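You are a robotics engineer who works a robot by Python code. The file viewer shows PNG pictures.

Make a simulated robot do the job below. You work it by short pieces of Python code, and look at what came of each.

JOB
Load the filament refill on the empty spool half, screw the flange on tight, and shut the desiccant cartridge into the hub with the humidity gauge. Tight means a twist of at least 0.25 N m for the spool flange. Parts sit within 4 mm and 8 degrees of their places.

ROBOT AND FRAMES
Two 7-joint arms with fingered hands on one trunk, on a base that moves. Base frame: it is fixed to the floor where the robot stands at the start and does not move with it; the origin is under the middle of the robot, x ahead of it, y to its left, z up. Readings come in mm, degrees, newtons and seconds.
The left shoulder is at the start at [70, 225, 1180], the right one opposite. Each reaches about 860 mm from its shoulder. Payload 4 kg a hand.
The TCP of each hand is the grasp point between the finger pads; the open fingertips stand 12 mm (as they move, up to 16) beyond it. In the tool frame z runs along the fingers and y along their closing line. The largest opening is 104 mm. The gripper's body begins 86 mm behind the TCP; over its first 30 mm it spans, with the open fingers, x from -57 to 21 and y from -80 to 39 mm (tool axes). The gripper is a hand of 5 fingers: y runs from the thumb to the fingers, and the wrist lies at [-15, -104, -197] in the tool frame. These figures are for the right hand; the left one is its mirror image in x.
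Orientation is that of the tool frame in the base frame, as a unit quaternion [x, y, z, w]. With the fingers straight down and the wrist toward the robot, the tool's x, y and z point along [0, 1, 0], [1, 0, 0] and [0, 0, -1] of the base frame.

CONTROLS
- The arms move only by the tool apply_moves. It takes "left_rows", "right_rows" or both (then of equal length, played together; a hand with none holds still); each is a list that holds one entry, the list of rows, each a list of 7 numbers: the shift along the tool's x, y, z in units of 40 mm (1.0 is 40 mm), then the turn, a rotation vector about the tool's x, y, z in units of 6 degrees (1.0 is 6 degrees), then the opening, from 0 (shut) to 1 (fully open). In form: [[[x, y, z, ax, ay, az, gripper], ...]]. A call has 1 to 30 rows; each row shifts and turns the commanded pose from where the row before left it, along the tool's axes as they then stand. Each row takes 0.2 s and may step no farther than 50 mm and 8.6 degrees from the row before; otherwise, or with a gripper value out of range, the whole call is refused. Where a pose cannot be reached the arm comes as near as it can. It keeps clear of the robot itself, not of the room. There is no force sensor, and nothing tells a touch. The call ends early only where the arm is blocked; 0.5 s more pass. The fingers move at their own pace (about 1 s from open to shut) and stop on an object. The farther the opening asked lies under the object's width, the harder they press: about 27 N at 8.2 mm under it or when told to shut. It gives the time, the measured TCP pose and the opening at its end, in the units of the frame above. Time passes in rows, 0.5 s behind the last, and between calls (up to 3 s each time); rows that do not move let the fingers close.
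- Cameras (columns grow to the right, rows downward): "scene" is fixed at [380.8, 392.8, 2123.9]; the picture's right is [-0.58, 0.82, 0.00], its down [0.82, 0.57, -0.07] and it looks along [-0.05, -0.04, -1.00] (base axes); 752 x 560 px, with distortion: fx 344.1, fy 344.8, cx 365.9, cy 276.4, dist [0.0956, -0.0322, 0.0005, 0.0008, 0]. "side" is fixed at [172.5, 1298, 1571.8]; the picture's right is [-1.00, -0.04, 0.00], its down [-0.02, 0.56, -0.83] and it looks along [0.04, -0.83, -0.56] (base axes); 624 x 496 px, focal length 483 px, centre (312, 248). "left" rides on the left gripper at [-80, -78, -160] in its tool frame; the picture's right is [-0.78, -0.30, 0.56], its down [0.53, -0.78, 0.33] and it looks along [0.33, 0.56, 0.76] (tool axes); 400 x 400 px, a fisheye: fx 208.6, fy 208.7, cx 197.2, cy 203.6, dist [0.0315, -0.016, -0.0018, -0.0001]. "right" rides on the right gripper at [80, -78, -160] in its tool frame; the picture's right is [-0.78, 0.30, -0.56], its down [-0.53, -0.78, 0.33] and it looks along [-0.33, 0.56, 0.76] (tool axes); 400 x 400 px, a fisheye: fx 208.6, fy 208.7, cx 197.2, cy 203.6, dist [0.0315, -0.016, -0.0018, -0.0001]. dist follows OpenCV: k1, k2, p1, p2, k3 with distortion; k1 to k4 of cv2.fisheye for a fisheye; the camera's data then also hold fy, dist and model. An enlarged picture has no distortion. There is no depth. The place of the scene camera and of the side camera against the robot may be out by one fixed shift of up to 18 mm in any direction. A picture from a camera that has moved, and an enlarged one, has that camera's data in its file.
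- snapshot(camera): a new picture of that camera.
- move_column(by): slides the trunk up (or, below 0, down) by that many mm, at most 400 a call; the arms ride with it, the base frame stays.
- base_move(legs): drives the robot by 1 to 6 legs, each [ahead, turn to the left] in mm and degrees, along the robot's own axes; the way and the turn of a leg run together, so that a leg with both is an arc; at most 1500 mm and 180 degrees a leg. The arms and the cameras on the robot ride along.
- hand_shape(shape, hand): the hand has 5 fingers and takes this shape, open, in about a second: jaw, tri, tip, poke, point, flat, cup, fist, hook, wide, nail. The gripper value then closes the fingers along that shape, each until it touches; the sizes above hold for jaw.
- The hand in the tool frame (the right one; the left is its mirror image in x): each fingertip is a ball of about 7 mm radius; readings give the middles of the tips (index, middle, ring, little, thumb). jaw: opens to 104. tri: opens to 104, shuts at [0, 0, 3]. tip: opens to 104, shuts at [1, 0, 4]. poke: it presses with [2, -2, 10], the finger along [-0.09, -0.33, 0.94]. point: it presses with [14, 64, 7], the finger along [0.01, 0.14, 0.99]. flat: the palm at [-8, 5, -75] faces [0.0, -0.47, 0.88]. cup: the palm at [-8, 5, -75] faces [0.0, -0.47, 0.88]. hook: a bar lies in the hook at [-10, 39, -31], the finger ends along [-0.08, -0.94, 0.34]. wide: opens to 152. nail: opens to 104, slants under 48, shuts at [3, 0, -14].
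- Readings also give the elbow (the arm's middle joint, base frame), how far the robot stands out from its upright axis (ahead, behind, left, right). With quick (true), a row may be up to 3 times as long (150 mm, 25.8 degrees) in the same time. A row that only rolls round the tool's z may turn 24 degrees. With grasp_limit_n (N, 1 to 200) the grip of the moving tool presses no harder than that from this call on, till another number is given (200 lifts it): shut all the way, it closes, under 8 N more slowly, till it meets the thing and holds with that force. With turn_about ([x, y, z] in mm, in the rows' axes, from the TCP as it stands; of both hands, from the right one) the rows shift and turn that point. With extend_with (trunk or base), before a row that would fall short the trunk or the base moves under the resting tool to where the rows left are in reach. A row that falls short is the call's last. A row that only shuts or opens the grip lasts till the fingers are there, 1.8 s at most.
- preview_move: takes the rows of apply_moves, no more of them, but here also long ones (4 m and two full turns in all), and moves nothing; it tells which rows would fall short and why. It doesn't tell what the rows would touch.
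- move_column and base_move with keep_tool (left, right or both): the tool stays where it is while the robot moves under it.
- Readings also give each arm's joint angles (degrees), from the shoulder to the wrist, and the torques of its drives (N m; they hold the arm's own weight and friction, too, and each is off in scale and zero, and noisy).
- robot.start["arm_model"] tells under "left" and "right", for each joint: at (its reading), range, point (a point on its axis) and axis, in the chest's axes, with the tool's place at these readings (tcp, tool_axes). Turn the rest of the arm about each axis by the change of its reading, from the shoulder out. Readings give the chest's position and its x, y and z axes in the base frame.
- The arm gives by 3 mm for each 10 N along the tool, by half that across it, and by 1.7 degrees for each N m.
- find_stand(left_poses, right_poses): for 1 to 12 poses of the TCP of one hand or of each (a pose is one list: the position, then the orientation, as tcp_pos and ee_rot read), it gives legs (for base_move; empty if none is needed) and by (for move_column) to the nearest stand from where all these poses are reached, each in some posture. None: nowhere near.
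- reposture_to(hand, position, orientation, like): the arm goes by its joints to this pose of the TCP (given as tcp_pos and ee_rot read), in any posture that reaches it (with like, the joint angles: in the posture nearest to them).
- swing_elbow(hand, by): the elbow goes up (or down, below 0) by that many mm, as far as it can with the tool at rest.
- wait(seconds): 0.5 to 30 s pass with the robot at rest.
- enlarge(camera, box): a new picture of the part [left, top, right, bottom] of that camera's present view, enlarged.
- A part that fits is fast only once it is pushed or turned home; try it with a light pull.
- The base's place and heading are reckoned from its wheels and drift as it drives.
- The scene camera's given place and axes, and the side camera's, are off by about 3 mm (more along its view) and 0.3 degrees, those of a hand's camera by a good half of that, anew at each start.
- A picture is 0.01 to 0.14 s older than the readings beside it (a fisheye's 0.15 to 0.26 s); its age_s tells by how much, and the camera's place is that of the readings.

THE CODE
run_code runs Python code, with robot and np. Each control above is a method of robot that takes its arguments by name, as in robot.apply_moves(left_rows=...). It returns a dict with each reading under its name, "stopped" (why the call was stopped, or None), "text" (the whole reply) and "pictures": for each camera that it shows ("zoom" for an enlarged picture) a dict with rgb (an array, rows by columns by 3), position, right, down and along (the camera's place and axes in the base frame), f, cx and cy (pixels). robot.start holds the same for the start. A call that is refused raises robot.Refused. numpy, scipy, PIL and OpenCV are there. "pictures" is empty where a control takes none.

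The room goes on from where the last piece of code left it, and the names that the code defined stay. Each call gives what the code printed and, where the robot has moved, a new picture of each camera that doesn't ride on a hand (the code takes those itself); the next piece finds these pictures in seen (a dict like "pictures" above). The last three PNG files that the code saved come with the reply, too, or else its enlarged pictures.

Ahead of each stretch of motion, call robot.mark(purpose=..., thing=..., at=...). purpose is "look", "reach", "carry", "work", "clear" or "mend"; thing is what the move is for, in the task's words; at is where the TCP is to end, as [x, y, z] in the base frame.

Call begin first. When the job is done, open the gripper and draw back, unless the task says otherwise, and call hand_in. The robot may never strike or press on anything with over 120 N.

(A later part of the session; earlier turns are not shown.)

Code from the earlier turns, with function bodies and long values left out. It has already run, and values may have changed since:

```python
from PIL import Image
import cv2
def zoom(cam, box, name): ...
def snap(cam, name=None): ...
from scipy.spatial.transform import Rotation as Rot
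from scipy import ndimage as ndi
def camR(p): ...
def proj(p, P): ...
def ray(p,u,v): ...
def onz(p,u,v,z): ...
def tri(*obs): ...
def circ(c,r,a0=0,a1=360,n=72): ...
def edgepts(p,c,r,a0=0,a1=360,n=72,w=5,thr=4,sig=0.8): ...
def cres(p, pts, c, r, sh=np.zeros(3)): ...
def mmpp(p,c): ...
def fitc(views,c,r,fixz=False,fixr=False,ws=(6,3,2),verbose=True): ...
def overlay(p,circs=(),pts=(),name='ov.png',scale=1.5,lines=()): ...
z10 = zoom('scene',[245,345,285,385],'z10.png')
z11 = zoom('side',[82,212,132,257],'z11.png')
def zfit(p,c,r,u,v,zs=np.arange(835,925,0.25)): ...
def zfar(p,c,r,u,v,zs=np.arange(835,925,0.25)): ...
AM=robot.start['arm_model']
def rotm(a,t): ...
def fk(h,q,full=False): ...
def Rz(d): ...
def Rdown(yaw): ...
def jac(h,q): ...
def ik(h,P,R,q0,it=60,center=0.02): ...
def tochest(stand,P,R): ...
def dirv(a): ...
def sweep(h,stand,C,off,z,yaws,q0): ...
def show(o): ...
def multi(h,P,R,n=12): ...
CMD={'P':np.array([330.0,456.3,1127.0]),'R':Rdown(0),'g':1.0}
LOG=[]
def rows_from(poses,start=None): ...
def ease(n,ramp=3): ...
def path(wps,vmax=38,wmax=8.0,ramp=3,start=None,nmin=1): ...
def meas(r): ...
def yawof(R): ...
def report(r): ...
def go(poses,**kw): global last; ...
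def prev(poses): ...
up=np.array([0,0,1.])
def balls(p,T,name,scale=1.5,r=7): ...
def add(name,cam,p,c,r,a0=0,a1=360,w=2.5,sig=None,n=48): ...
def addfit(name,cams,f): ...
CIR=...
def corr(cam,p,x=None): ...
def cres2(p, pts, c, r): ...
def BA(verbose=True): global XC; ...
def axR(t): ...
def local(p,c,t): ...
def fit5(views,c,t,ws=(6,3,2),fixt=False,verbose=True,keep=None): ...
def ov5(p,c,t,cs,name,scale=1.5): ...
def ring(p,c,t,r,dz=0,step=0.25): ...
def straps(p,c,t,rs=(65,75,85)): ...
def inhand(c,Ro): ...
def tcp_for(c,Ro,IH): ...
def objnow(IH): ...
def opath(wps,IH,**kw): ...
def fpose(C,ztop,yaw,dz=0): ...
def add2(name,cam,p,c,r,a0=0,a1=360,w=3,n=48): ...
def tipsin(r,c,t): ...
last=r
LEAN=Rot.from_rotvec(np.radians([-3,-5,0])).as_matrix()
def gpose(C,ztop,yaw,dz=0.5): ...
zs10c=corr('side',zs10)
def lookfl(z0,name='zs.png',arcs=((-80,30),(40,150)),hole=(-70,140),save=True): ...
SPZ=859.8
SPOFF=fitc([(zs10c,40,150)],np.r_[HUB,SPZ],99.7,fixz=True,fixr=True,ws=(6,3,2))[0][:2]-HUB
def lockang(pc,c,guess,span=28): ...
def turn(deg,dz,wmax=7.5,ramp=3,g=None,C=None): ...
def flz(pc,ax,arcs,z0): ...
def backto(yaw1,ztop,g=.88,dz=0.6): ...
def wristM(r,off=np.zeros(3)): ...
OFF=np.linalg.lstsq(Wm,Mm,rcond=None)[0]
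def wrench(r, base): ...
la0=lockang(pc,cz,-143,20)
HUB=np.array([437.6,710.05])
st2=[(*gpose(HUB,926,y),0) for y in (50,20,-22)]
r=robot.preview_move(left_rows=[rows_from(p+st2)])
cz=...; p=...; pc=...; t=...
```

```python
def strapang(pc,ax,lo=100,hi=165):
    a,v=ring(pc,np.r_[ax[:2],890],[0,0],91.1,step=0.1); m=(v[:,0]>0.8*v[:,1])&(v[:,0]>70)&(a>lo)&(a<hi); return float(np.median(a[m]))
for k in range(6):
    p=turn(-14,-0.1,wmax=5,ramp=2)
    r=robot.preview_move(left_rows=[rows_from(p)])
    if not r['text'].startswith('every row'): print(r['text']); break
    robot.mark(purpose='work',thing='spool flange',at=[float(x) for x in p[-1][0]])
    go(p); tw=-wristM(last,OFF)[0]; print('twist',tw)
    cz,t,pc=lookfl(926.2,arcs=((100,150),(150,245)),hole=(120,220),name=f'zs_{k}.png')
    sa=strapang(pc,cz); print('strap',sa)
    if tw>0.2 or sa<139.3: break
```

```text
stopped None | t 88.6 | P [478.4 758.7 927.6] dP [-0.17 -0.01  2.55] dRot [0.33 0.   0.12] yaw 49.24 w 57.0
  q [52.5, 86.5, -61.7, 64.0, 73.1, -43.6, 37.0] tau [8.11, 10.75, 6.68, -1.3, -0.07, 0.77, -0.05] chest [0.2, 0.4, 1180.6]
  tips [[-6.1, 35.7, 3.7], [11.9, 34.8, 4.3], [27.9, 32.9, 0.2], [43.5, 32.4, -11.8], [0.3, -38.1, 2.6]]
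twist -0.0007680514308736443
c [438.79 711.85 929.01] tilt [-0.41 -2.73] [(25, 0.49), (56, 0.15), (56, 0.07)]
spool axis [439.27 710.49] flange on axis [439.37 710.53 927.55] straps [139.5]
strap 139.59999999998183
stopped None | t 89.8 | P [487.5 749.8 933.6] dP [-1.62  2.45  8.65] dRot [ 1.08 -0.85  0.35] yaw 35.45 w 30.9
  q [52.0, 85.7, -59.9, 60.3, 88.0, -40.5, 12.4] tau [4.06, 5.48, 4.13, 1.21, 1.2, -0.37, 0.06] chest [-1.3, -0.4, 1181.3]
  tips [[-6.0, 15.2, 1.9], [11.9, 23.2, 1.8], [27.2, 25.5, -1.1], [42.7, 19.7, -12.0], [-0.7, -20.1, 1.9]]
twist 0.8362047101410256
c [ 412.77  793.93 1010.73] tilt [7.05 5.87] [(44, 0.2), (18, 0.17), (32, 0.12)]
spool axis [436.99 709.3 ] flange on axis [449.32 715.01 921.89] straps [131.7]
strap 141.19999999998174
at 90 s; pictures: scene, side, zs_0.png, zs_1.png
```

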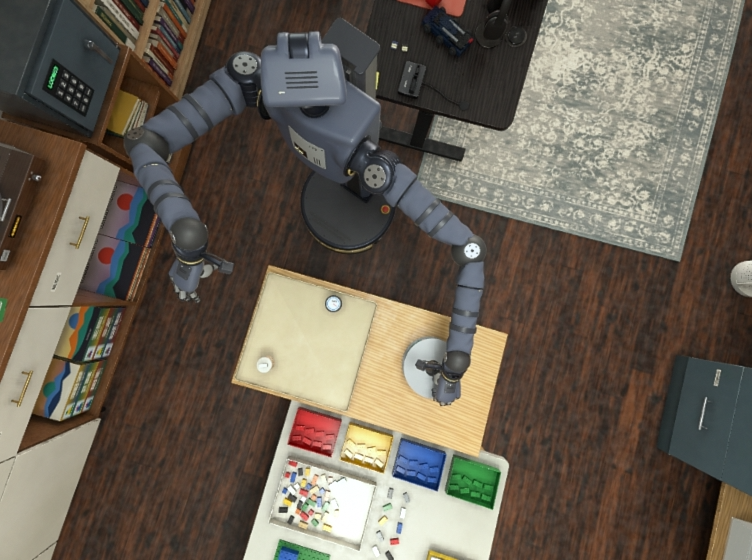

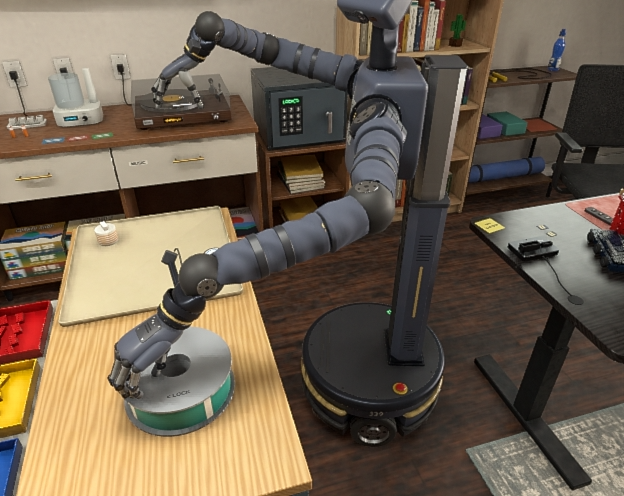

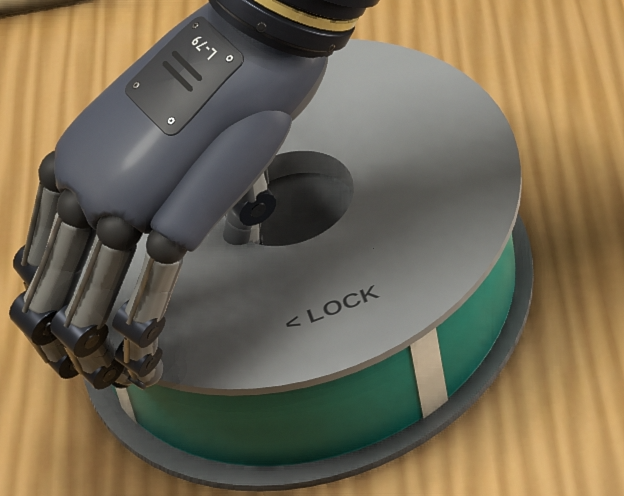

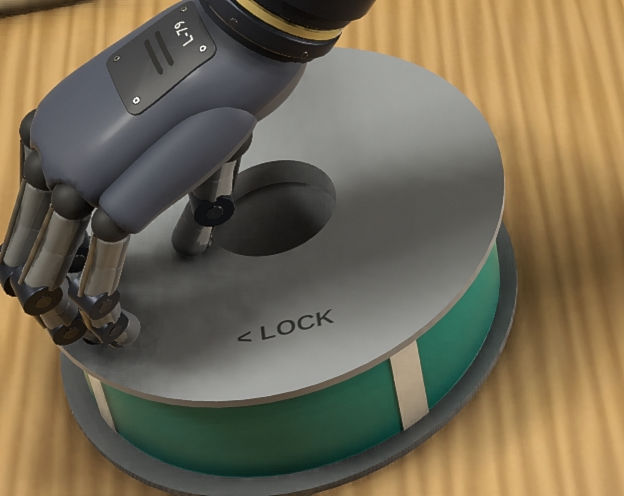

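```python
def withrgb(pc,name):
    q=dict(pc); q['rgb']=np.array(Image.open(name).convert('RGB')); return q
def lock2(pc,c,guess,span=25):
    g=pc['rgb'].mean(2).astype(np.float32); bg=cv2.morphologyEx(g,cv2.MORPH_CLOSE,np.ones((9,9),np.uint8)); th=np.clip((bg-g)/bg-0.2,0,None)
    q=dict(pc); q['rgb']=np.dstack([th]*3); A=[];W=[]
    for r in np.arange(63,80,0.25):
        a,v=ring(q,c,[0,0],r,step=0.2); d=(a-guess+180)%360-180; m=np.abs(d)<span; A.append(d[m]); W.append(v[m,0])
    A=np.concatenate(A); W=np.concatenate(W); return guess+(A*W).sum()/W.sum()
def strap2(pc,ax,guess):
    out=[]
    for z in (880,890,900):
        a,v=ring(pc,np.r_[ax[:2],z],[0,0],91.1,step=0.1); m=(v[:,0]>0.8*v[:,1])&(v[:,0]>70)&(np.abs(a-guess)<14); out.append(a[m].mean())
    return float(np.mean(out))
def spoolaxis(pc,g,arc=(45,150)):
    return fitc([(pc,*arc)],np.r_[g[:2]+SPOFF,SPZ],99.7,fixz=True,fixr=True,ws=(6,3,2),verbose=False)[0][:2]-SPOFF
for name,g,lg,sg in [('zs.png',HUB,128,140),('zs_0.png',np.array([439.3,710.5]),114,139),('zs_1.png',np.array([447.5,714.]),103,133)]:
    q=withrgb(pc,name); ax=spoolaxis(q,g,(70,150)); l=lock2(q,np.r_[ax,926.2],lg); s=strap2(q,ax,sg); print(name,ax,'LOCK',round(l,2),'strap',round(s,2),'rel',round(l-s,2))
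HUB=ax
c,t=fit5([(pc,99.8,0,80,150),(pc,99.8,0,150,245),(pc,27.25,0,90,220)],np.r_[HUB,926],[0,0],ws=(5,3,2))
print(flz(pc,HUB,[(-170,-135),(-135,-110)],926.3))
tipsin(last,np.r_[HUB,926.2],[0,0])
ov5(pc,np.r_[HUB,926.2],[0,0],[(99.8,0),(27.25,0),(99.7,SPZ-926.2)],'o1.png')
```

```text
zs.png [435.89 708.63] LOCK 128.75 strap 138.75 rel -10.0
zs_0.png [439.36 710.5 ] LOCK 121.35 strap 139.6 rel -18.25
zs_1.png [445.45 716.12] LOCK 111.68 strap 138.9 rel -27.22
c [446.73 713.84 923.36] tilt [-0.16  0.04] [(60, 0.04), (58, 0.05), (57, 0.06)]
[((-170, -135), np.float64(924.46), 40, 0.23), ((-135, -110), np.float64(925.39), 40, 0.09)]
  index   r   69.1 z    7.1 ang   32.9
  middle  r   78.5 z    6.4 ang   46.3
  ring    r   84.9 z    8.2 ang   56.3
  little  r   86.4 z   17.4 ang   68.1
  thumb   r   34.0 z    4.1 ang   39.2
at 90 s; pictures: o1.png
```

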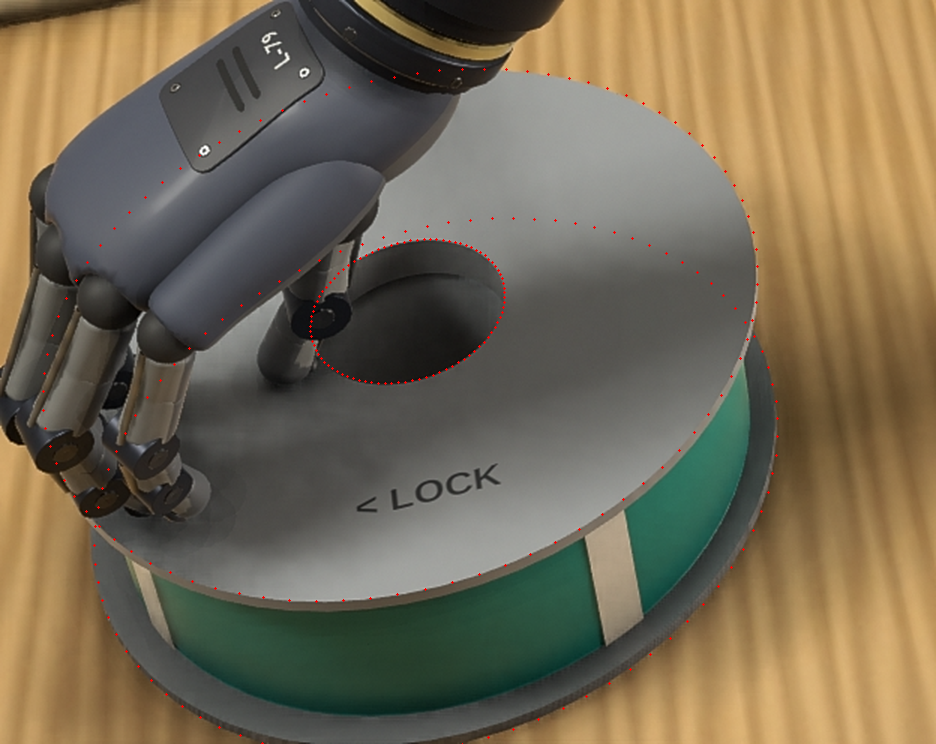

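```python
# gravity model of the arm from the free readings, then wrench from the rest
def greg(q):
    P,R,pts,ax=fk('left',q,True); m=AM['left']; Rl=np.eye(3); Rs=[]
    for i in range(7):
        Rl=Rl@rotm(np.array(m['axis'][i]),np.radians(q[i]-m['at'][i])); Rs.append(Rl)
    Y=np.zeros((7,28)); z=np.array([0,0,9.81])
    for k in range(7):
        for j in range(k+1):
            Y[j,4*k]=ax[j]@np.cross((pts[k]-pts[j])/1000,z)
            for a in range(3): Y[j,4*k+1+a]=ax[j]@np.cross(Rs[k][:,a],z)
    return np.c_[Y,np.eye(7)]
free=[robot.start]+[LOG[i][1] for i in (0,6,7,8,11,12,20)]+[r for c_,r in LOG[22:] if False]
light=[LOG[i][1] for i in (1,9,13,21)]+[r for c_,r in LOG if r['time_s'] in (70.3,85.5)]
SIG=np.array([.6,.6,.35,.3,.12,.08,.05])
D=free+light
Y=np.vstack([greg(np.array(r['left_joint angles']))/SIG[:,None] for r in D]); T=np.concatenate([np.array(r['left_joint torques'])/SIG for r in D])
lam=np.r_[np.tile([1/3,1/.2,1/.2,1/.2],7),1/(SIG*1.5)]
TH=np.linalg.solve(Y.T@Y+np.diag(lam**2),Y.T@T); print('rms',(T-Y@TH).reshape(-1,7).std(0)*SIG)
def wrench(r,C):
    q=np.array(r['left_joint angles']); P,R,pts,ax=fk('left',q,True); Cc=(np.array(C)-np.array(r['chest position']))
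    Jt=np.c_[np.cross(ax,(Cc-pts)/1000),ax]; d=np.array(r['left_joint torques'])-greg(q)@TH
    A=Jt/SIG[:,None]; cov=np.linalg.inv(A.T@A); w=cov@A.T@(d/SIG)
    return w,np.sqrt(np.diag(cov))
for c_,r in LOG[2:6]+LOG[15:]:
    w,s=wrench(r,np.r_[HUB,926] if r['time_s']>10 else [675,410,920]); print(r['time_s'],round(yawof(c_['R'])),'F',w[:3].round(1),'M',w[3:],'sd Mz',s[5].round(2),'dz',round(r['left_tcp_pos'][2]-c_['P'][2],1))
```

```text
rms [0.37 0.45 0.11 0.26 0.08 0.05 0.04]
8.6 88 F [-0.1  0.2 10.5] M [-0.07  0.09 -0.02] sd Mz 0.15 dz 0.6
14.7 -41 F [12.7 14.6 12.4] M [-3.84  3.44 -0.45] sd Mz 0.3 dz -0.8
17.1 -40 F [ 0.7  3.4 10.3] M [-0.92  0.22 -0.09] sd Mz 0.16 dz -1.8
19.2 -40 F [ 3.7  5.6 10.8] M [-1.33  0.92 -0.1 ] sd Mz 0.15 dz -1.8
40.7 160 F [-0.7 -1.3  0.5] M [ 0.19 -0.19 -0.01] sd Mz 0.22 dz -0.1
42.1 160 F [-2.5 -2.2  3.2] M [ 0.45 -0.42 -0.17] sd Mz 0.21 dz -0.7
42.9 160 F [ 1.4  1.5 -2.9] M [-0.23  0.19  0.17] sd Mz 0.21 dz 1.1
45.6 90 F [-2.2  0.5 -1.5] M [ 0.25 -0.4  -0.09] sd Mz 0.11 dz 1.2
49.5 -25 F [-5.  -7.4  0.2] M [ 1.41 -0.92  0.45] sd Mz 0.47 dz 1.9
55.9 165 F [ 0.2  1.8 -0.5] M [-0.33  0.06  0.06] sd Mz 0.25 dz 0.8
57.8 165 F [ 1.8  1.6 -0.2] M [-0.32  0.42  0.19] sd Mz 0.25 dz 0.2
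63.6 -27 F [7.  5.5 0.9] M [-1.4   1.19 -0.57] sd Mz 0.63 dz 0.9
70.3 120 F [ 1.1 -0.5 -0.4] M [0.12 0.13 0.09] sd Mz 0.17 dz -0.1
73.2 44 F [-1.  -1.1 -0.3] M [ 0.59 -0.64  0.07] sd Mz 0.19 dz 1.9
74.8 32 F [-2.  -1.4 -0.2] M [ 0.64 -1.07  0.11] sd Mz 0.22 dz 0.9
76.5 13 F [ 2.1  2.8 -1.2] M [-0.59  0.1  -0.38] sd Mz 0.25 dz 1.4
78.0 -6 F [ 4.8  4.7 -1.2] M [-0.68  0.5  -0.35] sd Mz 0.35 dz 2.0
79.4 -25 F [ 3.6  3.5 -3.3] M [-0.58  0.47 -0.33] sd Mz 0.68 dz 2.0
85.5 85 F [-3.  -2.1  0.4] M [ 0.57 -0.65 -0.07] sd Mz 0.12 dz -1.4
87.2 63 F [-1.2 -0.8 -0.1] M [ 0.45 -0.48 -0.03] sd Mz 0.13 dz 0.2
88.6 49 F [ 1.3  0.3 -2. ] M [-0.16  0.19 -0.03] sd Mz 0.18 dz 2.6
89.8 35 F [  1.1  -4.3 -10.3] M [-0.86  0.19 -0.61] sd Mz 0.22 dz 8.7
at 90 s; pictures: none, as the robot has not moved
```

```python
HUB=np.array([445.9,715.3])
FLAT=Rot.from_rotvec(np.radians([-1,0,0])).as_matrix()
Yp=58; Rp=Rdown(Yp)@FLAT
Pp=np.r_[HUB,937]+Rdown(Yp)@np.array([-1,0,0])
p=path([(CMD['P']+np.array([-1,1,19]),CMD['R'],.38),((CMD['P']+Pp)/2*[1,1,0]+[0,0,950],Rdown(47)@FLAT,.8),(Pp+9*up,Rp,1.0)],vmax=16,wmax=6,ramp=2)
r=robot.preview_move(left_rows=[rows_from(p+[(Pp-12*up,Rp,1),(Pp-12*up,Rdown(15)@FLAT,1)])]); print(len(p),r['text'].split('\n')[0])
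if r['text'].startswith('every row'):
    robot.mark(purpose='mend',thing='spool flange',at=[float(x) for x in Pp])
    go(p,grasp_limit_n=200)
    base0=last; print(wrench(last,np.r_[HUB,926])[0], 'twist',-wristM(last,OFF)[0])
    q=corr('side',zoom('side',[112,318,248,440],'zs.png')); ax=spoolaxis(q,HUB,(40,150))
    l=lock2(q,np.r_[ax,926.2],111); s=strap2(q,ax,139); print(ax,'LOCK',round(l,2),'strap',round(s,2),'rel',round(l-s,2))
    zt23=corr('scene',zoom('scene',[392,324,476,404],'zt23.png'))
    c,t=fit5([(q,99.8,0,30,150),(q,99.8,0,150,215),(zt23,99.8,0,-130,40)],np.r_[ax,926.2],[0,0],ws=(6,3,2))
```

```text
7 every row is in reach
stopped None | t 91.8 | P [448.5 716.6 946.6] dP [1.75 1.83 0.6 ] dRot [0.22 0.1  0.21] yaw 58.2 w 96.5
  q [52.1, 92.0, -60.5, 81.4, 60.1, -58.7, 59.0] tau [7.01, 11.17, 7.78, -1.55, -0.56, 0.47, -0.07] chest [-0.6, -0.1, 1180.2]
  tips [[-5.5, 57.1, 3.0], [10.2, 59.2, 3.9], [28.8, 58.2, 0.3], [42.3, 54.4, -18.0], [0.0, -59.2, 2.2]]
[ 0.16 -0.19 -0.5   0.18  0.08  0.09] twist -0.07473913215238848
zs.png (496, 624, 3) {'position': array([ 172.5, 1298. , 1571.8]), 'right': array([-1.  , -0.04,  0.  ]), 'down': array([-0.02,  0.56, -0.83]), 'along': array([ 0.04, -0.83, -0.56]), 'f': 1963.0, 'cx': 848.7, 'cy': -284.6, 'age_s': 0.051}
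[446.48 714.81] LOCK 111.03 strap 138.2 rel -27.17
zt23.png (561, 752, 3) {'position': array([ 380.8,  392.8, 2123.9]), 'right': array([-0.58,  0.82,  0.  ]), 'down': array([ 0.82,  0.57, -0.07]), 'along': array([-0.05, -0.04, -1.  ]), 'f': 2449.8, 'cx': -103.0, 'cy': -334.3, 'age_s': 0.054}
c [446.55 714.68 925.14] tilt [ 0.25 -1.56] [(36, 0.19), (54, 0.15), (55, 0.1)]
at 92 s; pictures: scene, side, zs.png, zt23.png
```

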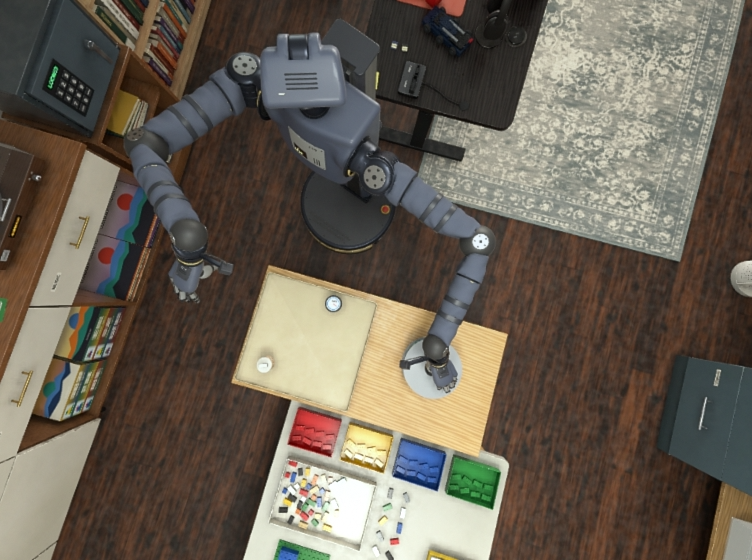

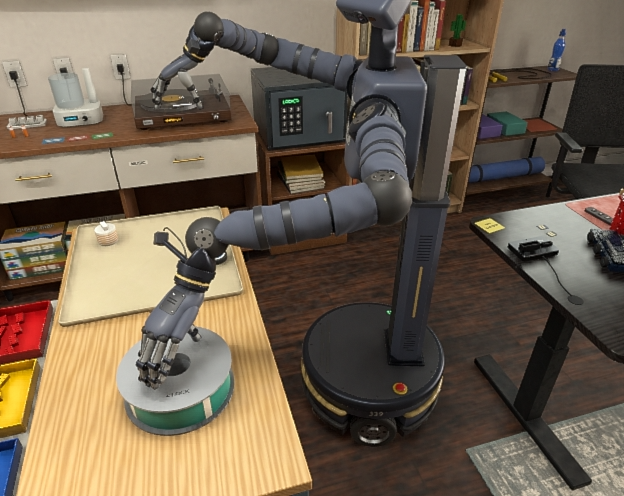

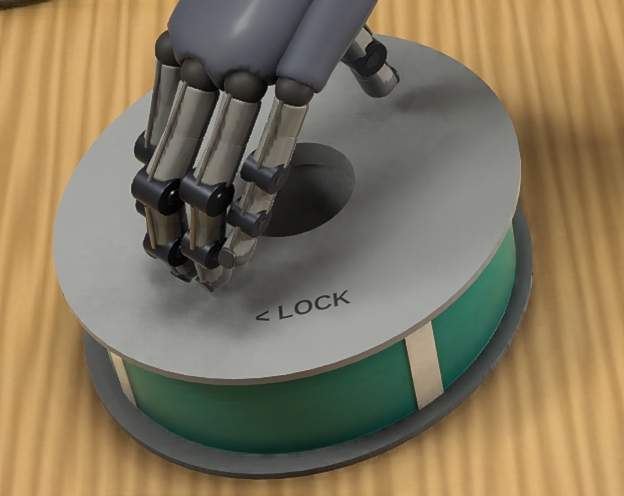

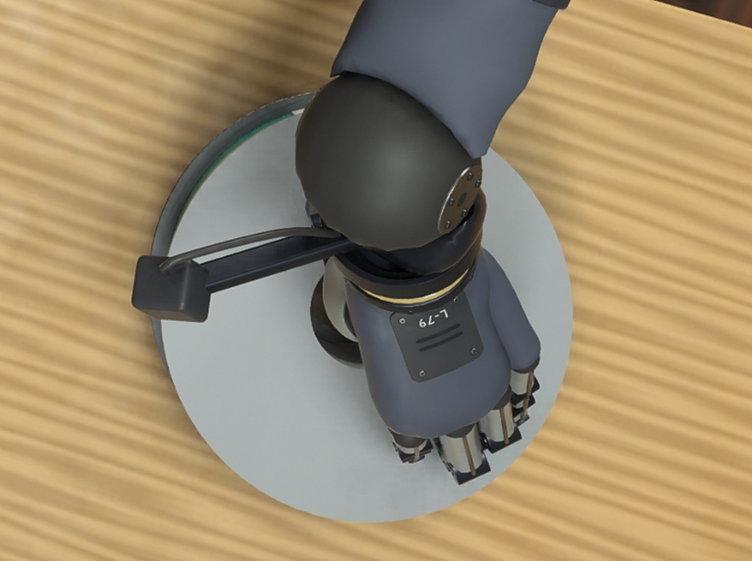

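```python
HUB=np.array([446.5,714.8])
def state(lg,sg,name='zs.png'):
    r=robot.enlarge(camera='side',box=[112,318,248,440]); q=corr('side',r['pictures']['zoom']); Image.fromarray(q['rgb']).save(name)
    ax=spoolaxis(q,HUB,(40,150)); l=lock2(q,np.r_[ax,926.2],lg,20); s=strap2(q,ax,sg)
    w,sd=wrench(last,np.r_[HUB,926])
    print('axis',ax,'LOCK',round(l,2),'strap',round(s,2),'rel',round(l-s,2),'| F',w[:3].round(1),'Mz',w[5].round(2),'+-',sd[5].round(2),'wrist twist',round(-wristM(last,OFF)[0],2))
    return ax,l,s,w
Pq=np.r_[HUB-[0.6,0.8],924.5]
robot.mark(purpose='work',thing='spool flange',at=[float(x) for x in Pq])
go(path([(Pq,Rp,1.0)],vmax=5,ramp=2))
ax,l,s,w=state(111,138,'zs_0.png')
go(turn(-10,0,wmax=2.5,ramp=2,C=Pq[:2]))
ax,l,s,w=state(106,136,'zs_1.png')
```

```text
stopped None | t 93.8 | P [447.4 714.9 934.5] dP [ 1.5  0.9 10. ] dRot [ 0.57 -0.36  0.31] yaw 58.31 w 103.6
  q [50.6, 91.9, -61.6, 81.6, 58.9, -56.2, 61.5] tau [2.12, 7.24, 2.68, -0.55, 0.69, -0.16, -0.11] chest [-2.1, -2.8, 1180.1]
  tips [[-5.3, 59.3, 3.0], [11.2, 59.5, 3.0], [29.1, 60.2, 0.1], [42.4, 57.1, -19.4], [0.1, -59.8, 0.4]]
axis [446.47 714.76] LOCK 110.95 strap 138.1 rel -27.15 | F [ -1.8  -2.  -13.6] Mz -0.11 +- 0.19 wrist twist 0.08
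stopped None | t 95.5 | P [447.  714.6 935. ] dP [ 1.1  0.6 10.5] dRot [ 0.73 -0.27  0.89] yaw 48.88 w 95.7
  q [49.6, 93.7, -62.2, 80.7, 65.2, -49.3, 49.7] tau [1.78, 7.07, 2.4, -1.25, 0.24, -0.05, -0.45] chest [-2.1, -3.0, 1180.2]
  tips [[-5.3, 59.3, 3.0], [11.4, 60.4, 3.6], [29.1, 60.2, 0.1], [42.4, 57.1, -19.4], [-2.0, -59.8, 1.1]]
axis [446.54 714.82] LOCK 109.74 strap 137.85 rel -28.11 | F [  1.6   2.1 -14.9] Mz -0.47 +- 0.18 wrist twist 0.39
at 96 s; pictures: scene, side, zs_0.png, zs_1.png
```

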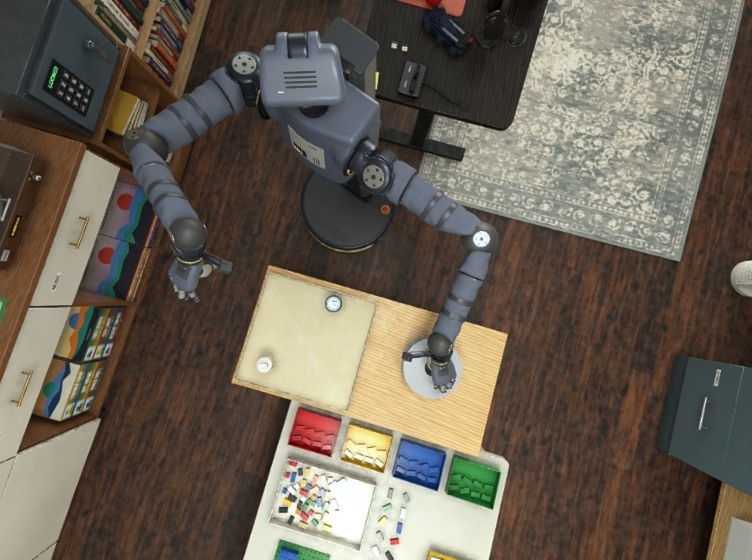

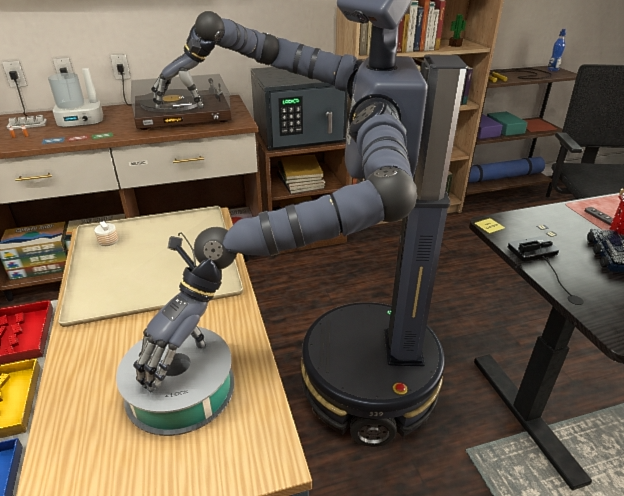

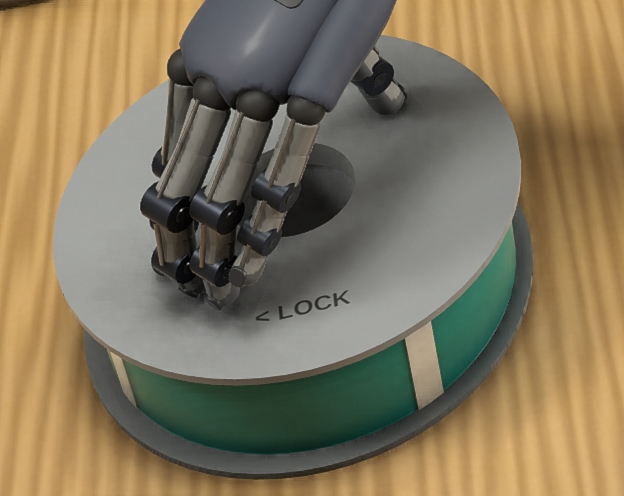

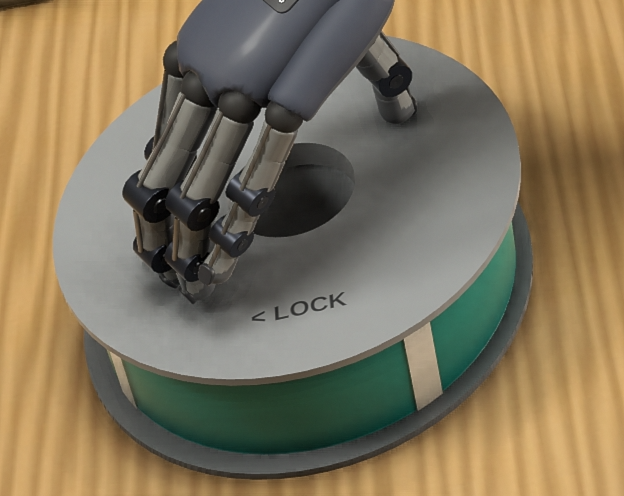

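```python
p=path([(CMD['P']-9*up,CMD['R'],1.0)],vmax=3.5,ramp=2)
sv=dict(CMD); CMD['P']=p[-1][0]; p2=turn(-12,0,wmax=2.5,ramp=2,C=Pq[:2]); CMD.update(sv)
r=robot.preview_move(left_rows=[rows_from(p+p2)]); print(r['text'].split('\n')[0])
if r['text'].startswith('every row'):
    robot.mark(purpose='work',thing='spool flange',at=[float(x) for x in p2[-1][0]])
    go(p+p2)
    ax,l,s,w=state(104,135,'zs_2.png')
```

```text
every row is in reach
stopped None | t 100.8 | P [448.6 712.1 936.1] dP [ 2.7 -1.9 20.6] dRot [ 0.46 -0.64  1.79] yaw 37.79 w 94.6
  q [48.7, 94.6, -62.8, 78.0, 76.6, -41.9, 31.7] tau [-4.18, 4.89, -3.06, -0.55, -0.06, -1.54, -0.96] chest [-1.9, -4.4, 1180.9]
  tips [[-5.3, 59.3, 3.0], [9.9, 57.9, 4.0], [29.1, 60.2, 0.1], [42.4, 57.1, -19.4], [-2.6, -59.4, 1.5]]
axis [446.52 714.84] LOCK 108.24 strap 137.63 rel -29.39 | F [ -4.    0.1 -26.9] Mz -0.81 +- 0.2 wrist twist 0.52
at 101 s; pictures: scene, side, zs_2.png
```

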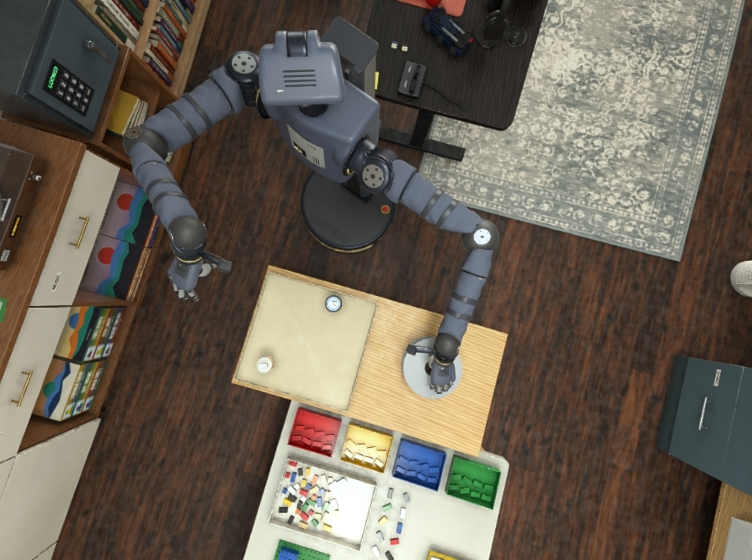

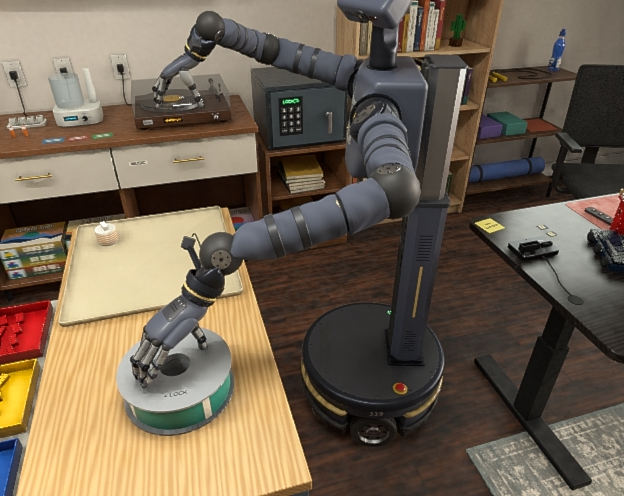

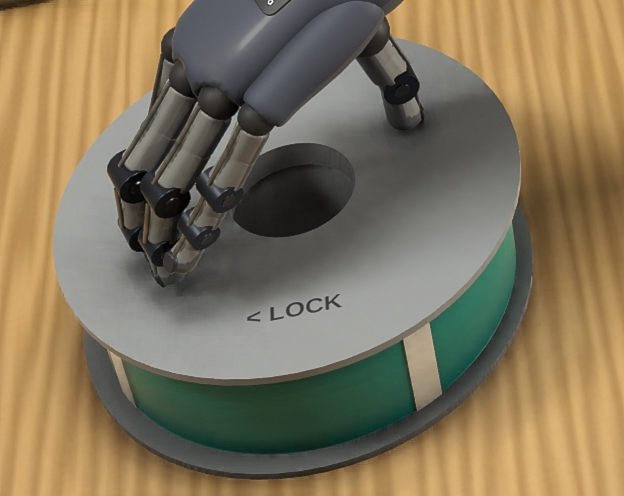

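```python
zz=corr('side',zoom('side',[160,385,222,434],'zz.png'))
def vprof(pc,ax,r,angs,zs):
    out=[]
    for z in zs:
        P=np.array([[ax[0]+r*np.cos(np.radians(a)),ax[1]+r*np.sin(np.radians(a)),z] for a in angs]); uv=proj(pc,P)
        out.append([ndi.map_coordinates(pc['rgb'][...,k].astype(float),[uv[:,1]-.5,uv[:,0]-.5],order=1).mean() for k in range(3)])
    return np.array(out)
def edges(pc,ax,r,angs,z0,z1,thr=8):
    zs=np.arange(z0,z1,0.05); v=vprof(pc,ax,r,angs,zs); g=np.linalg.norm(np.gradient(ndi.gaussian_filter1d(v,3,axis=0),0.05,axis=0),axis=1)
    return [(round(float(zs[i]),2),int(g[i])) for i in range(2,len(zs)-2) if g[i]>thr and g[i]>=g[i-1] and g[i]>g[i+1]]
A=np.arange(100,125,1.)
print('flange rim',edges(zz,HUB,99.8,A,918,930))
print('base rim',edges(zz,HUB,99.8,A,856,868))
print('refill foot',edges(zz,HUB,91.1,A,860,868))
H0=np.array([434.7,707.83])
print('before: base rim',edges(zs10c,H0,99.8,A,856,868),'refill foot',edges(zs10c,H0,91.1,A,860,868),'refill top',edges(zs10c,H0,91.1,A,917,927),'hub top',edges(zs10c,H0,37.3,A,920,927))
for n in ('zs.png','zs_0.png','zs_1.png','zs_2.png'):
    print(n,edges(withrgb(q,n),HUB,99.8,A,918,930),edges(withrgb(q,n),HUB,99.8,A,856,868))
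```

```text
zz.png (496, 624, 3) {'position': array([ 172.5, 1298. , 1571.8]), 'right': array([-1.  , -0.04,  0.  ]), 'down': array([-0.02,  0.56, -0.83]), 'along': array([ 0.04, -0.83, -0.56]), 'f': 4859.5, 'cx': 1529.8, 'cy': -1377.4, 'age_s': 0.028}
flange rim [(922.25, 117), (925.45, 9), (926.25, 226), (927.05, 10)]
base rim [(856.7, 14), (857.55, 15), (858.4, 12), (858.85, 8), (859.55, 11), (860.8, 49), (861.4, 12), (861.85, 17), (862.45, 17), (863.0, 16), (863.45, 15), (864.65, 106)]
refill foot [(860.6, 9), (861.7, 8), (862.45, 9), (863.65, 16), (865.2, 45), (866.8, 10)]
before: base rim [(857.45, 9), (860.75, 148), (862.0, 15), (864.55, 150), (865.85, 12)] refill foot [(861.7, 16), (864.95, 63)] refill top [(921.95, 112)] hub top [(921.45, 164), (923.25, 251), (924.5, 17), (926.6, 21)]
zs.png [(922.4, 75), (925.15, 8), (926.4, 180), (927.5, 10)] [(857.25, 10), (860.75, 92), (862.0, 10), (864.6, 81)]
zs_0.png [(922.25, 74), (926.3, 169), (927.35, 9)] [(856.5, 9), (857.3, 9), (860.8, 93), (862.0, 11), (864.6, 85), (865.95, 8)]
zs_1.png [(922.25, 78), (926.25, 166), (927.3, 9)] [(857.15, 10), (860.75, 94), (862.0, 11), (864.55, 83), (865.85, 8)]
zs_2.png [(922.15, 78), (926.2, 163), (927.25, 9)] [(857.0, 10), (860.7, 95), (861.95, 12), (864.55, 85), (865.85, 8)]
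at 103 s; pictures: zz.png
```

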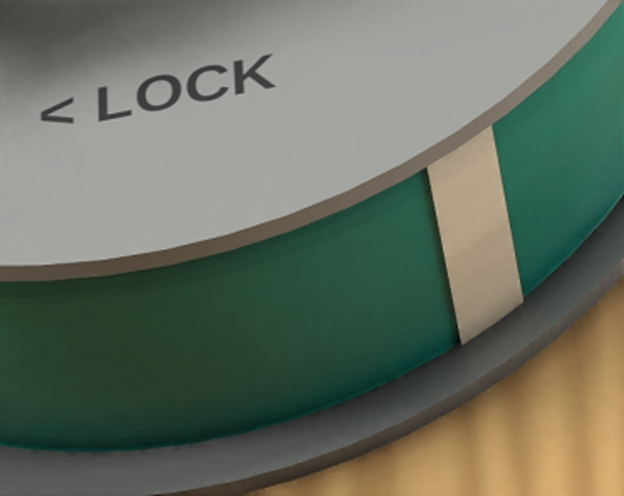

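```python
Pk,Rk=gpose(HUB,926.3,47,dz=-1.6)
p=path([(np.r_[CMD['P'][:2],940],CMD['R'],1.0),(np.r_[(CMD['P'][:2]+Pk[:2])/2,950],Rdown(42)@LEAN,.95),(np.r_[Pk[:2],942],Rk,.88),(Pk,Rk,.86)],vmax=14,wmax=5,ramp=2)
r=robot.preview_move(left_rows=[rows_from(p+[(*gpose(HUB,926.3,35),0)])]); print(len(p),r['text'].split('\n')[0])
for P,R,g in p: print(P,round(g,2))
if r['text'].startswith('every row'):
    robot.mark(purpose='reach',thing='spool flange',at=[float(x) for x in Pk])
    go(p); tipsin(last,np.r_[HUB,926.3],[0,0])
    ax,l,s,w=state(108,137,'zs_0.png')
```

```text
10 every row is in reach
[445.9  714.   921.29] 1.0
[445.9  714.   933.58] 1.0
[446.47 714.64 941.86] 0.99
[454.05 723.04 947.01] 0.97
[464.78 734.96 949.82] 0.96
[474.58 745.83 949.28] 0.93
[485.04 757.45 946.16] 0.9
[489.14 762.   941.12] 0.88
[489.14 762.   930.39] 0.87
[489.14 762.   924.7 ] 0.86
stopped None | t 107.8 | P [489.7 761.1 924. ] dP [ 0.56 -0.9  -0.7 ] dRot [0.37 0.12 0.16] yaw 47.27 w 89.0
  q [51.3, 83.5, -58.1, 60.0, 74.2, -44.1, 31.5] tau [9.79, 12.93, 7.84, -1.53, -0.4, 1.54, -0.03] chest [0.3, -0.0, 1180.9]
  tips [[-5.8, 41.9, 6.9], [11.1, 47.7, 4.6], [28.4, 52.1, -0.1], [41.7, 49.4, -14.6], [0.0, -40.0, 5.0]]
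  index   r  105.7 z   -6.4 ang   43.7
  middle  r  111.7 z   -5.1 ang   52.6
  ring    r  118.8 z   -1.6 ang   60.9
  little  r  119.8 z   11.6 ang   68.0
  thumb   r   23.7 z   -9.5 ang   45.5
axis [448.16 716.74] LOCK 107.16 strap 136.92 rel -29.76 | F [0.3 0.9 0.6] Mz 0.05 +- 0.17 wrist twist -0.15
at 108 s; pictures: scene, side, zs_0.png
```

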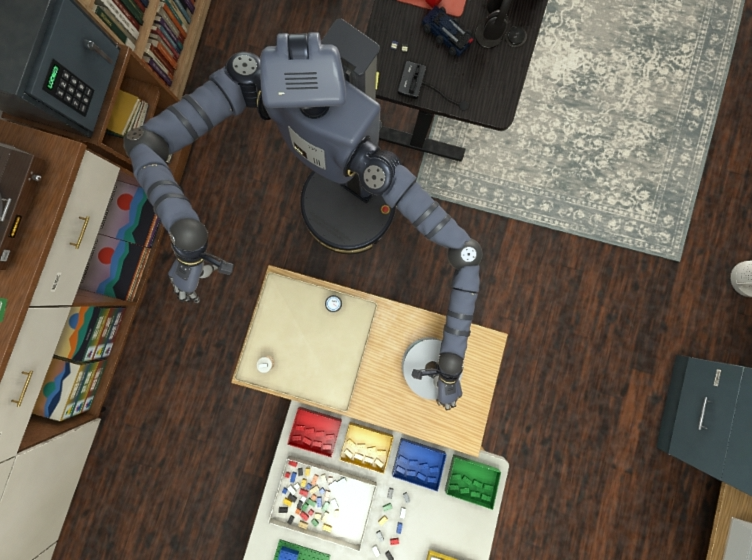

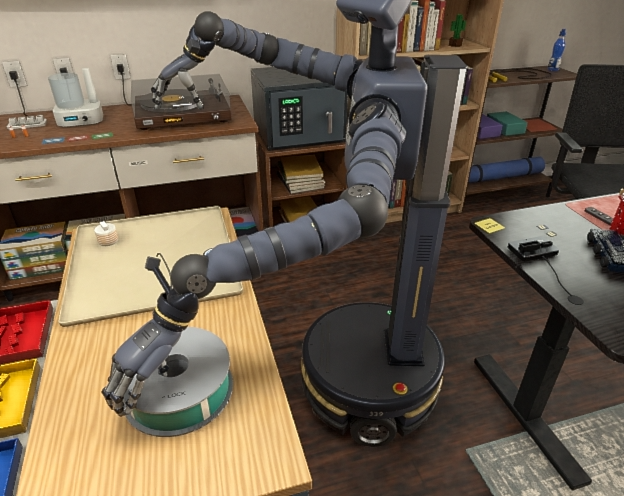

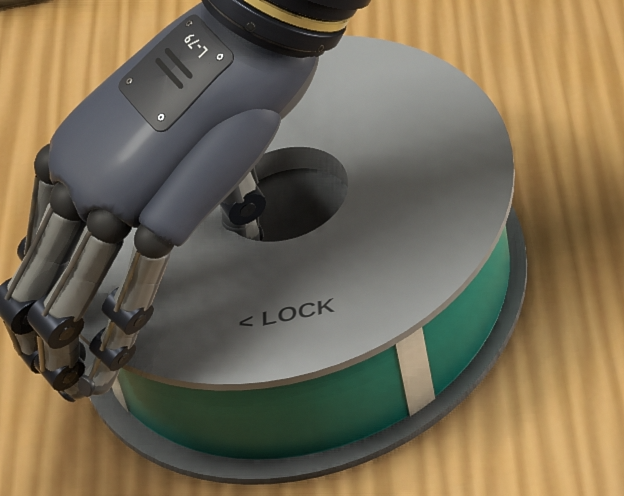

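```python
HUB=np.array([448.2,716.7])
Pk2=CMD['P']+np.array([1.0,2.0,0.3])
robot.mark(purpose='work',thing='spool flange',at=[float(x) for x in Pk2])
go([(Pk2,Rk,.8),(Pk2,Rk,0.0)],grasp_limit_n=20)
ax,l,s,w=state(107,137,'zs_0.png'); HUB=ax; tipsin(last,np.r_[HUB,926.3],[0,0])
go(turn(-8,0,wmax=2.2,ramp=2,C=HUB-(np.array(last['left_tcp_pos'])-CMD['P'])[:2]))
ax,l,s,w=state(103,133,'zs_1.png'); tipsin(last,np.r_[ax,926.3],[0,0])
```

```text
stopped None | t 108.8 | P [492.3 763.8 923.2] dP [ 2.16 -0.2  -1.8 ] dRot [0.37 0.12 0.16] yaw 47.27 w 73.8
  q [51.5, 83.0, -57.9, 58.9, 74.5, -44.2, 30.5] tau [10.52, 13.38, 8.45, -1.78, -0.45, 1.67, -0.05] chest [0.7, 0.7, 1180.6]
  tips [[-5.7, 41.3, 3.9], [11.2, 41.8, 3.4], [27.0, 43.4, 0.1], [41.9, 45.3, -12.9], [-1.3, -38.1, 3.3]]
axis [449.51 718.78] LOCK 106.36 strap 136.27 rel -29.91 | F [2.2 3.1 2.3] Mz -0.05 +- 0.18 wrist twist -0.15
  index   r  103.8 z   -4.2 ang   43.5
  middle  r  104.6 z   -5.1 ang   52.8
  ring    r  108.7 z   -3.0 ang   61.1
  little  r  114.7 z    8.8 ang   68.7
  thumb   r   24.4 z   -8.4 ang   41.5
stopped None | t 110.3 | P [497.4 757.5 922.4] dP [ 1.41 -0.1  -2.6 ] dRot [0.16 0.38 0.64] yaw 39.75 w 66.4
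  q [51.2, 82.3, -56.6, 56.5, 82.4, -43.4, 17.1] tau [11.82, 14.38, 8.74, -1.44, -0.13, 1.54, -0.24] chest [1.8, 0.8, 1180.5]
  tips [[-4.6, 41.7, 3.6], [11.4, 41.8, 4.0], [27.6, 39.1, 0.3], [42.1, 39.4, -12.2], [-2.3, -38.4, 3.4]]
axis [450.17 717.09] LOCK 100.95 strap 131.17 rel -30.22 | F [1.2 3.  5.3] Mz -0.38 +- 0.2 wrist twist 0.14
  index   r  104.0 z   -5.1 ang   37.5
  middle  r  104.8 z   -6.8 ang   46.3
  ring    r  105.2 z   -4.5 ang   55.4
  little  r  110.2 z    6.8 ang   63.2
  thumb   r   24.0 z   -9.0 ang   35.7
at 110 s; pictures: scene, side, zs_0.png, zs_1.png
```

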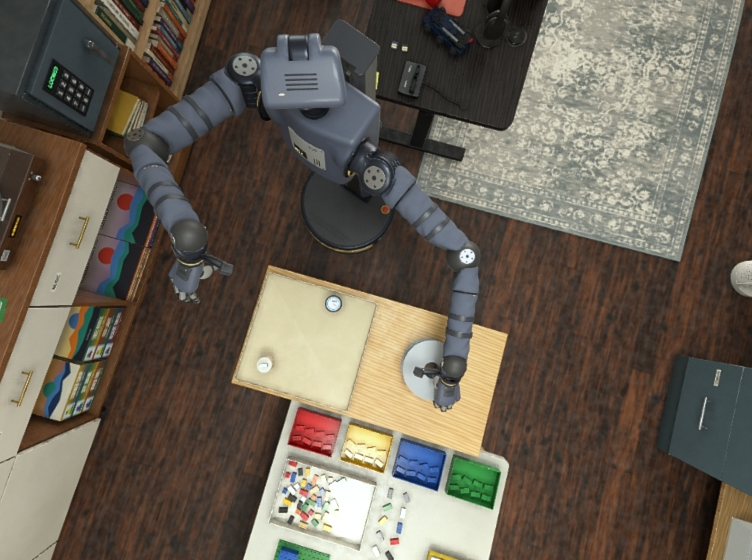

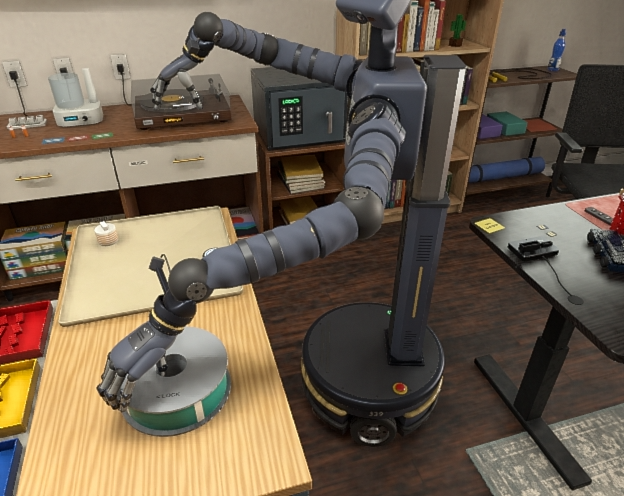

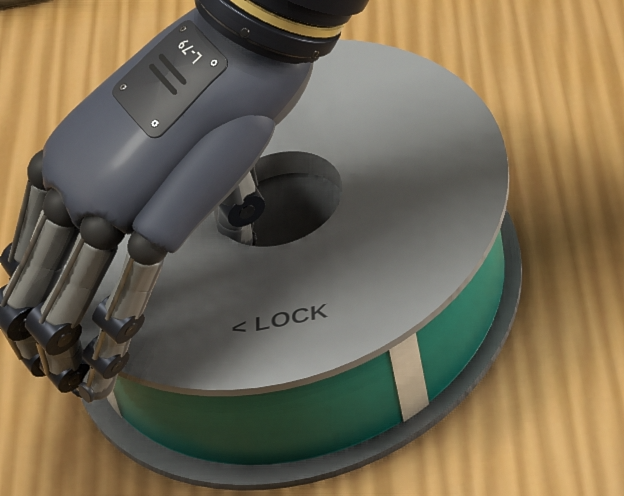

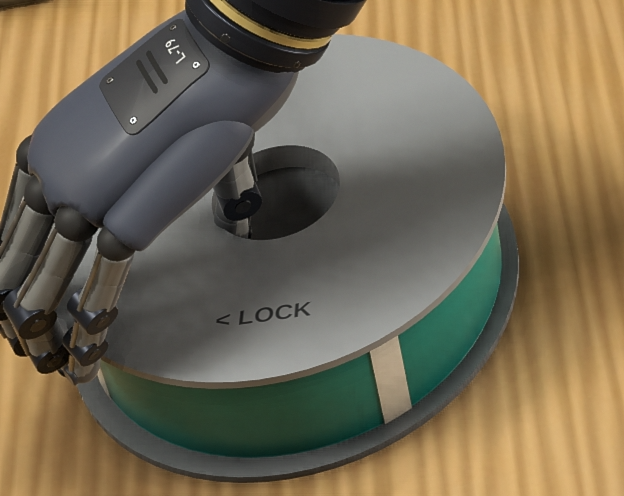

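```python
HUB=np.array([450.2,717.1])
z10c=corr('scene',z10); z11c=corr('side',z11)
K=[tri((z10c,*a_),(z11c,*b_))[0] for a_,b_ in [((289,316),(237,115)),((287,265),(277,103)),((405,261),(317,158)),((407,307),(278,170))]]
K=np.array(K); print(K,K.mean(0))
Kz=K[:,2].mean(); K2=np.array([onz(z10c,*a_,Kz) for a_ in [(289,316),(287,265),(405,259),(407,309)]]); d=(K2[2]+K2[3]-K2[0]-K2[1])/2; print('long',d,np.degrees(np.arctan2(d[1],d[0])),'width',np.linalg.norm(K2[0]-K2[1]))
CAc=CIR['ct'][:3].copy(); yc=np.degrees(np.arctan2(d[1],d[0]))-90; Rc=Rdown(yc)
C1=np.r_[CAc[:2],CAc[2]+11.2]+Rc@np.array([-2,0,0]); print(CAc,yc,C1)
robot.mark(purpose='clear',thing='spool flange',at=[float(x) for x in CMD['P']+30*up])
go([(CMD['P'],CMD['R'],.88)],grasp_limit_n=200)
pc_=path([(CMD['P']+np.array([0,0,22]),CMD['R'],.88),(CMD['P']+np.array([22,-40,42]),Rdown(39),.8),(np.array([740,300,965.]),Rc,.45),(C1+30*up,Rc,.36)],vmax=40)
r=robot.preview_move(left_rows=[rows_from(pc_+[(C1,Rc,.3),(C1+70*up,Rc,0),(np.r_[HUB,990],Rc,0),(np.r_[HUB,934],Rc,0)])]); print(len(pc_),r['text'].split('\n')[0])
for P,R,g in pc_: print(P,round(g,2))
```

```text
[[785.73 225.56 918.9 ]
 [777.67 218.2  918.  ]
 [759.95 240.88 916.79]
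 [767.55 247.61 917.41]] [772.73 233.06 917.77]
long [-17.82  22.73   0.  ] 128.091086989293 width 12.316623357099482
[772.84 233.6  905.72] 38.09108698929299 [774.08 232.02 916.92]
stopped None | t 111.4 | P [496.  758.1 926.4] dP [0.01 0.5  1.4 ] dRot [0.24 0.22 0.24] yaw 39.35 w 92.1
  q [51.3, 82.4, -56.4, 56.5, 82.8, -43.5, 16.3] tau [8.48, 11.99, 6.75, -0.95, 0.07, 0.95, -0.09] chest [0.3, 0.4, 1181.2]
  tips [[-5.8, 52.5, 5.5], [11.3, 53.1, 3.8], [26.5, 53.1, -0.1], [42.7, 51.0, -16.1], [-0.4, -53.0, 3.2]]
16 every row is in reach
[495.99 757.6  937.43] 0.88
[499.43 751.39 955.89] 0.86
[521.24 711.62 967.  ] 0.79
[542.54 672.39 966.99] 0.76
[564.24 632.3  966.95] 0.73
[586.23 591.53 966.88] 0.69
[608.42 550.24 966.78] 0.66
[630.69 508.6  966.63] 0.62
[652.95 466.76 966.43] 0.59
[675.07 424.89 966.17] 0.55
[696.96 383.16 965.86] 0.52
[718.51 341.73 965.47] 0.49
[739.61 300.76 965.01] 0.45
[758.02 264.3  957.9 ] 0.4
[769.4  241.44 949.98] 0.37
[774.08 232.02 946.92] 0.36
at 111 s; pictures: scene, side
```

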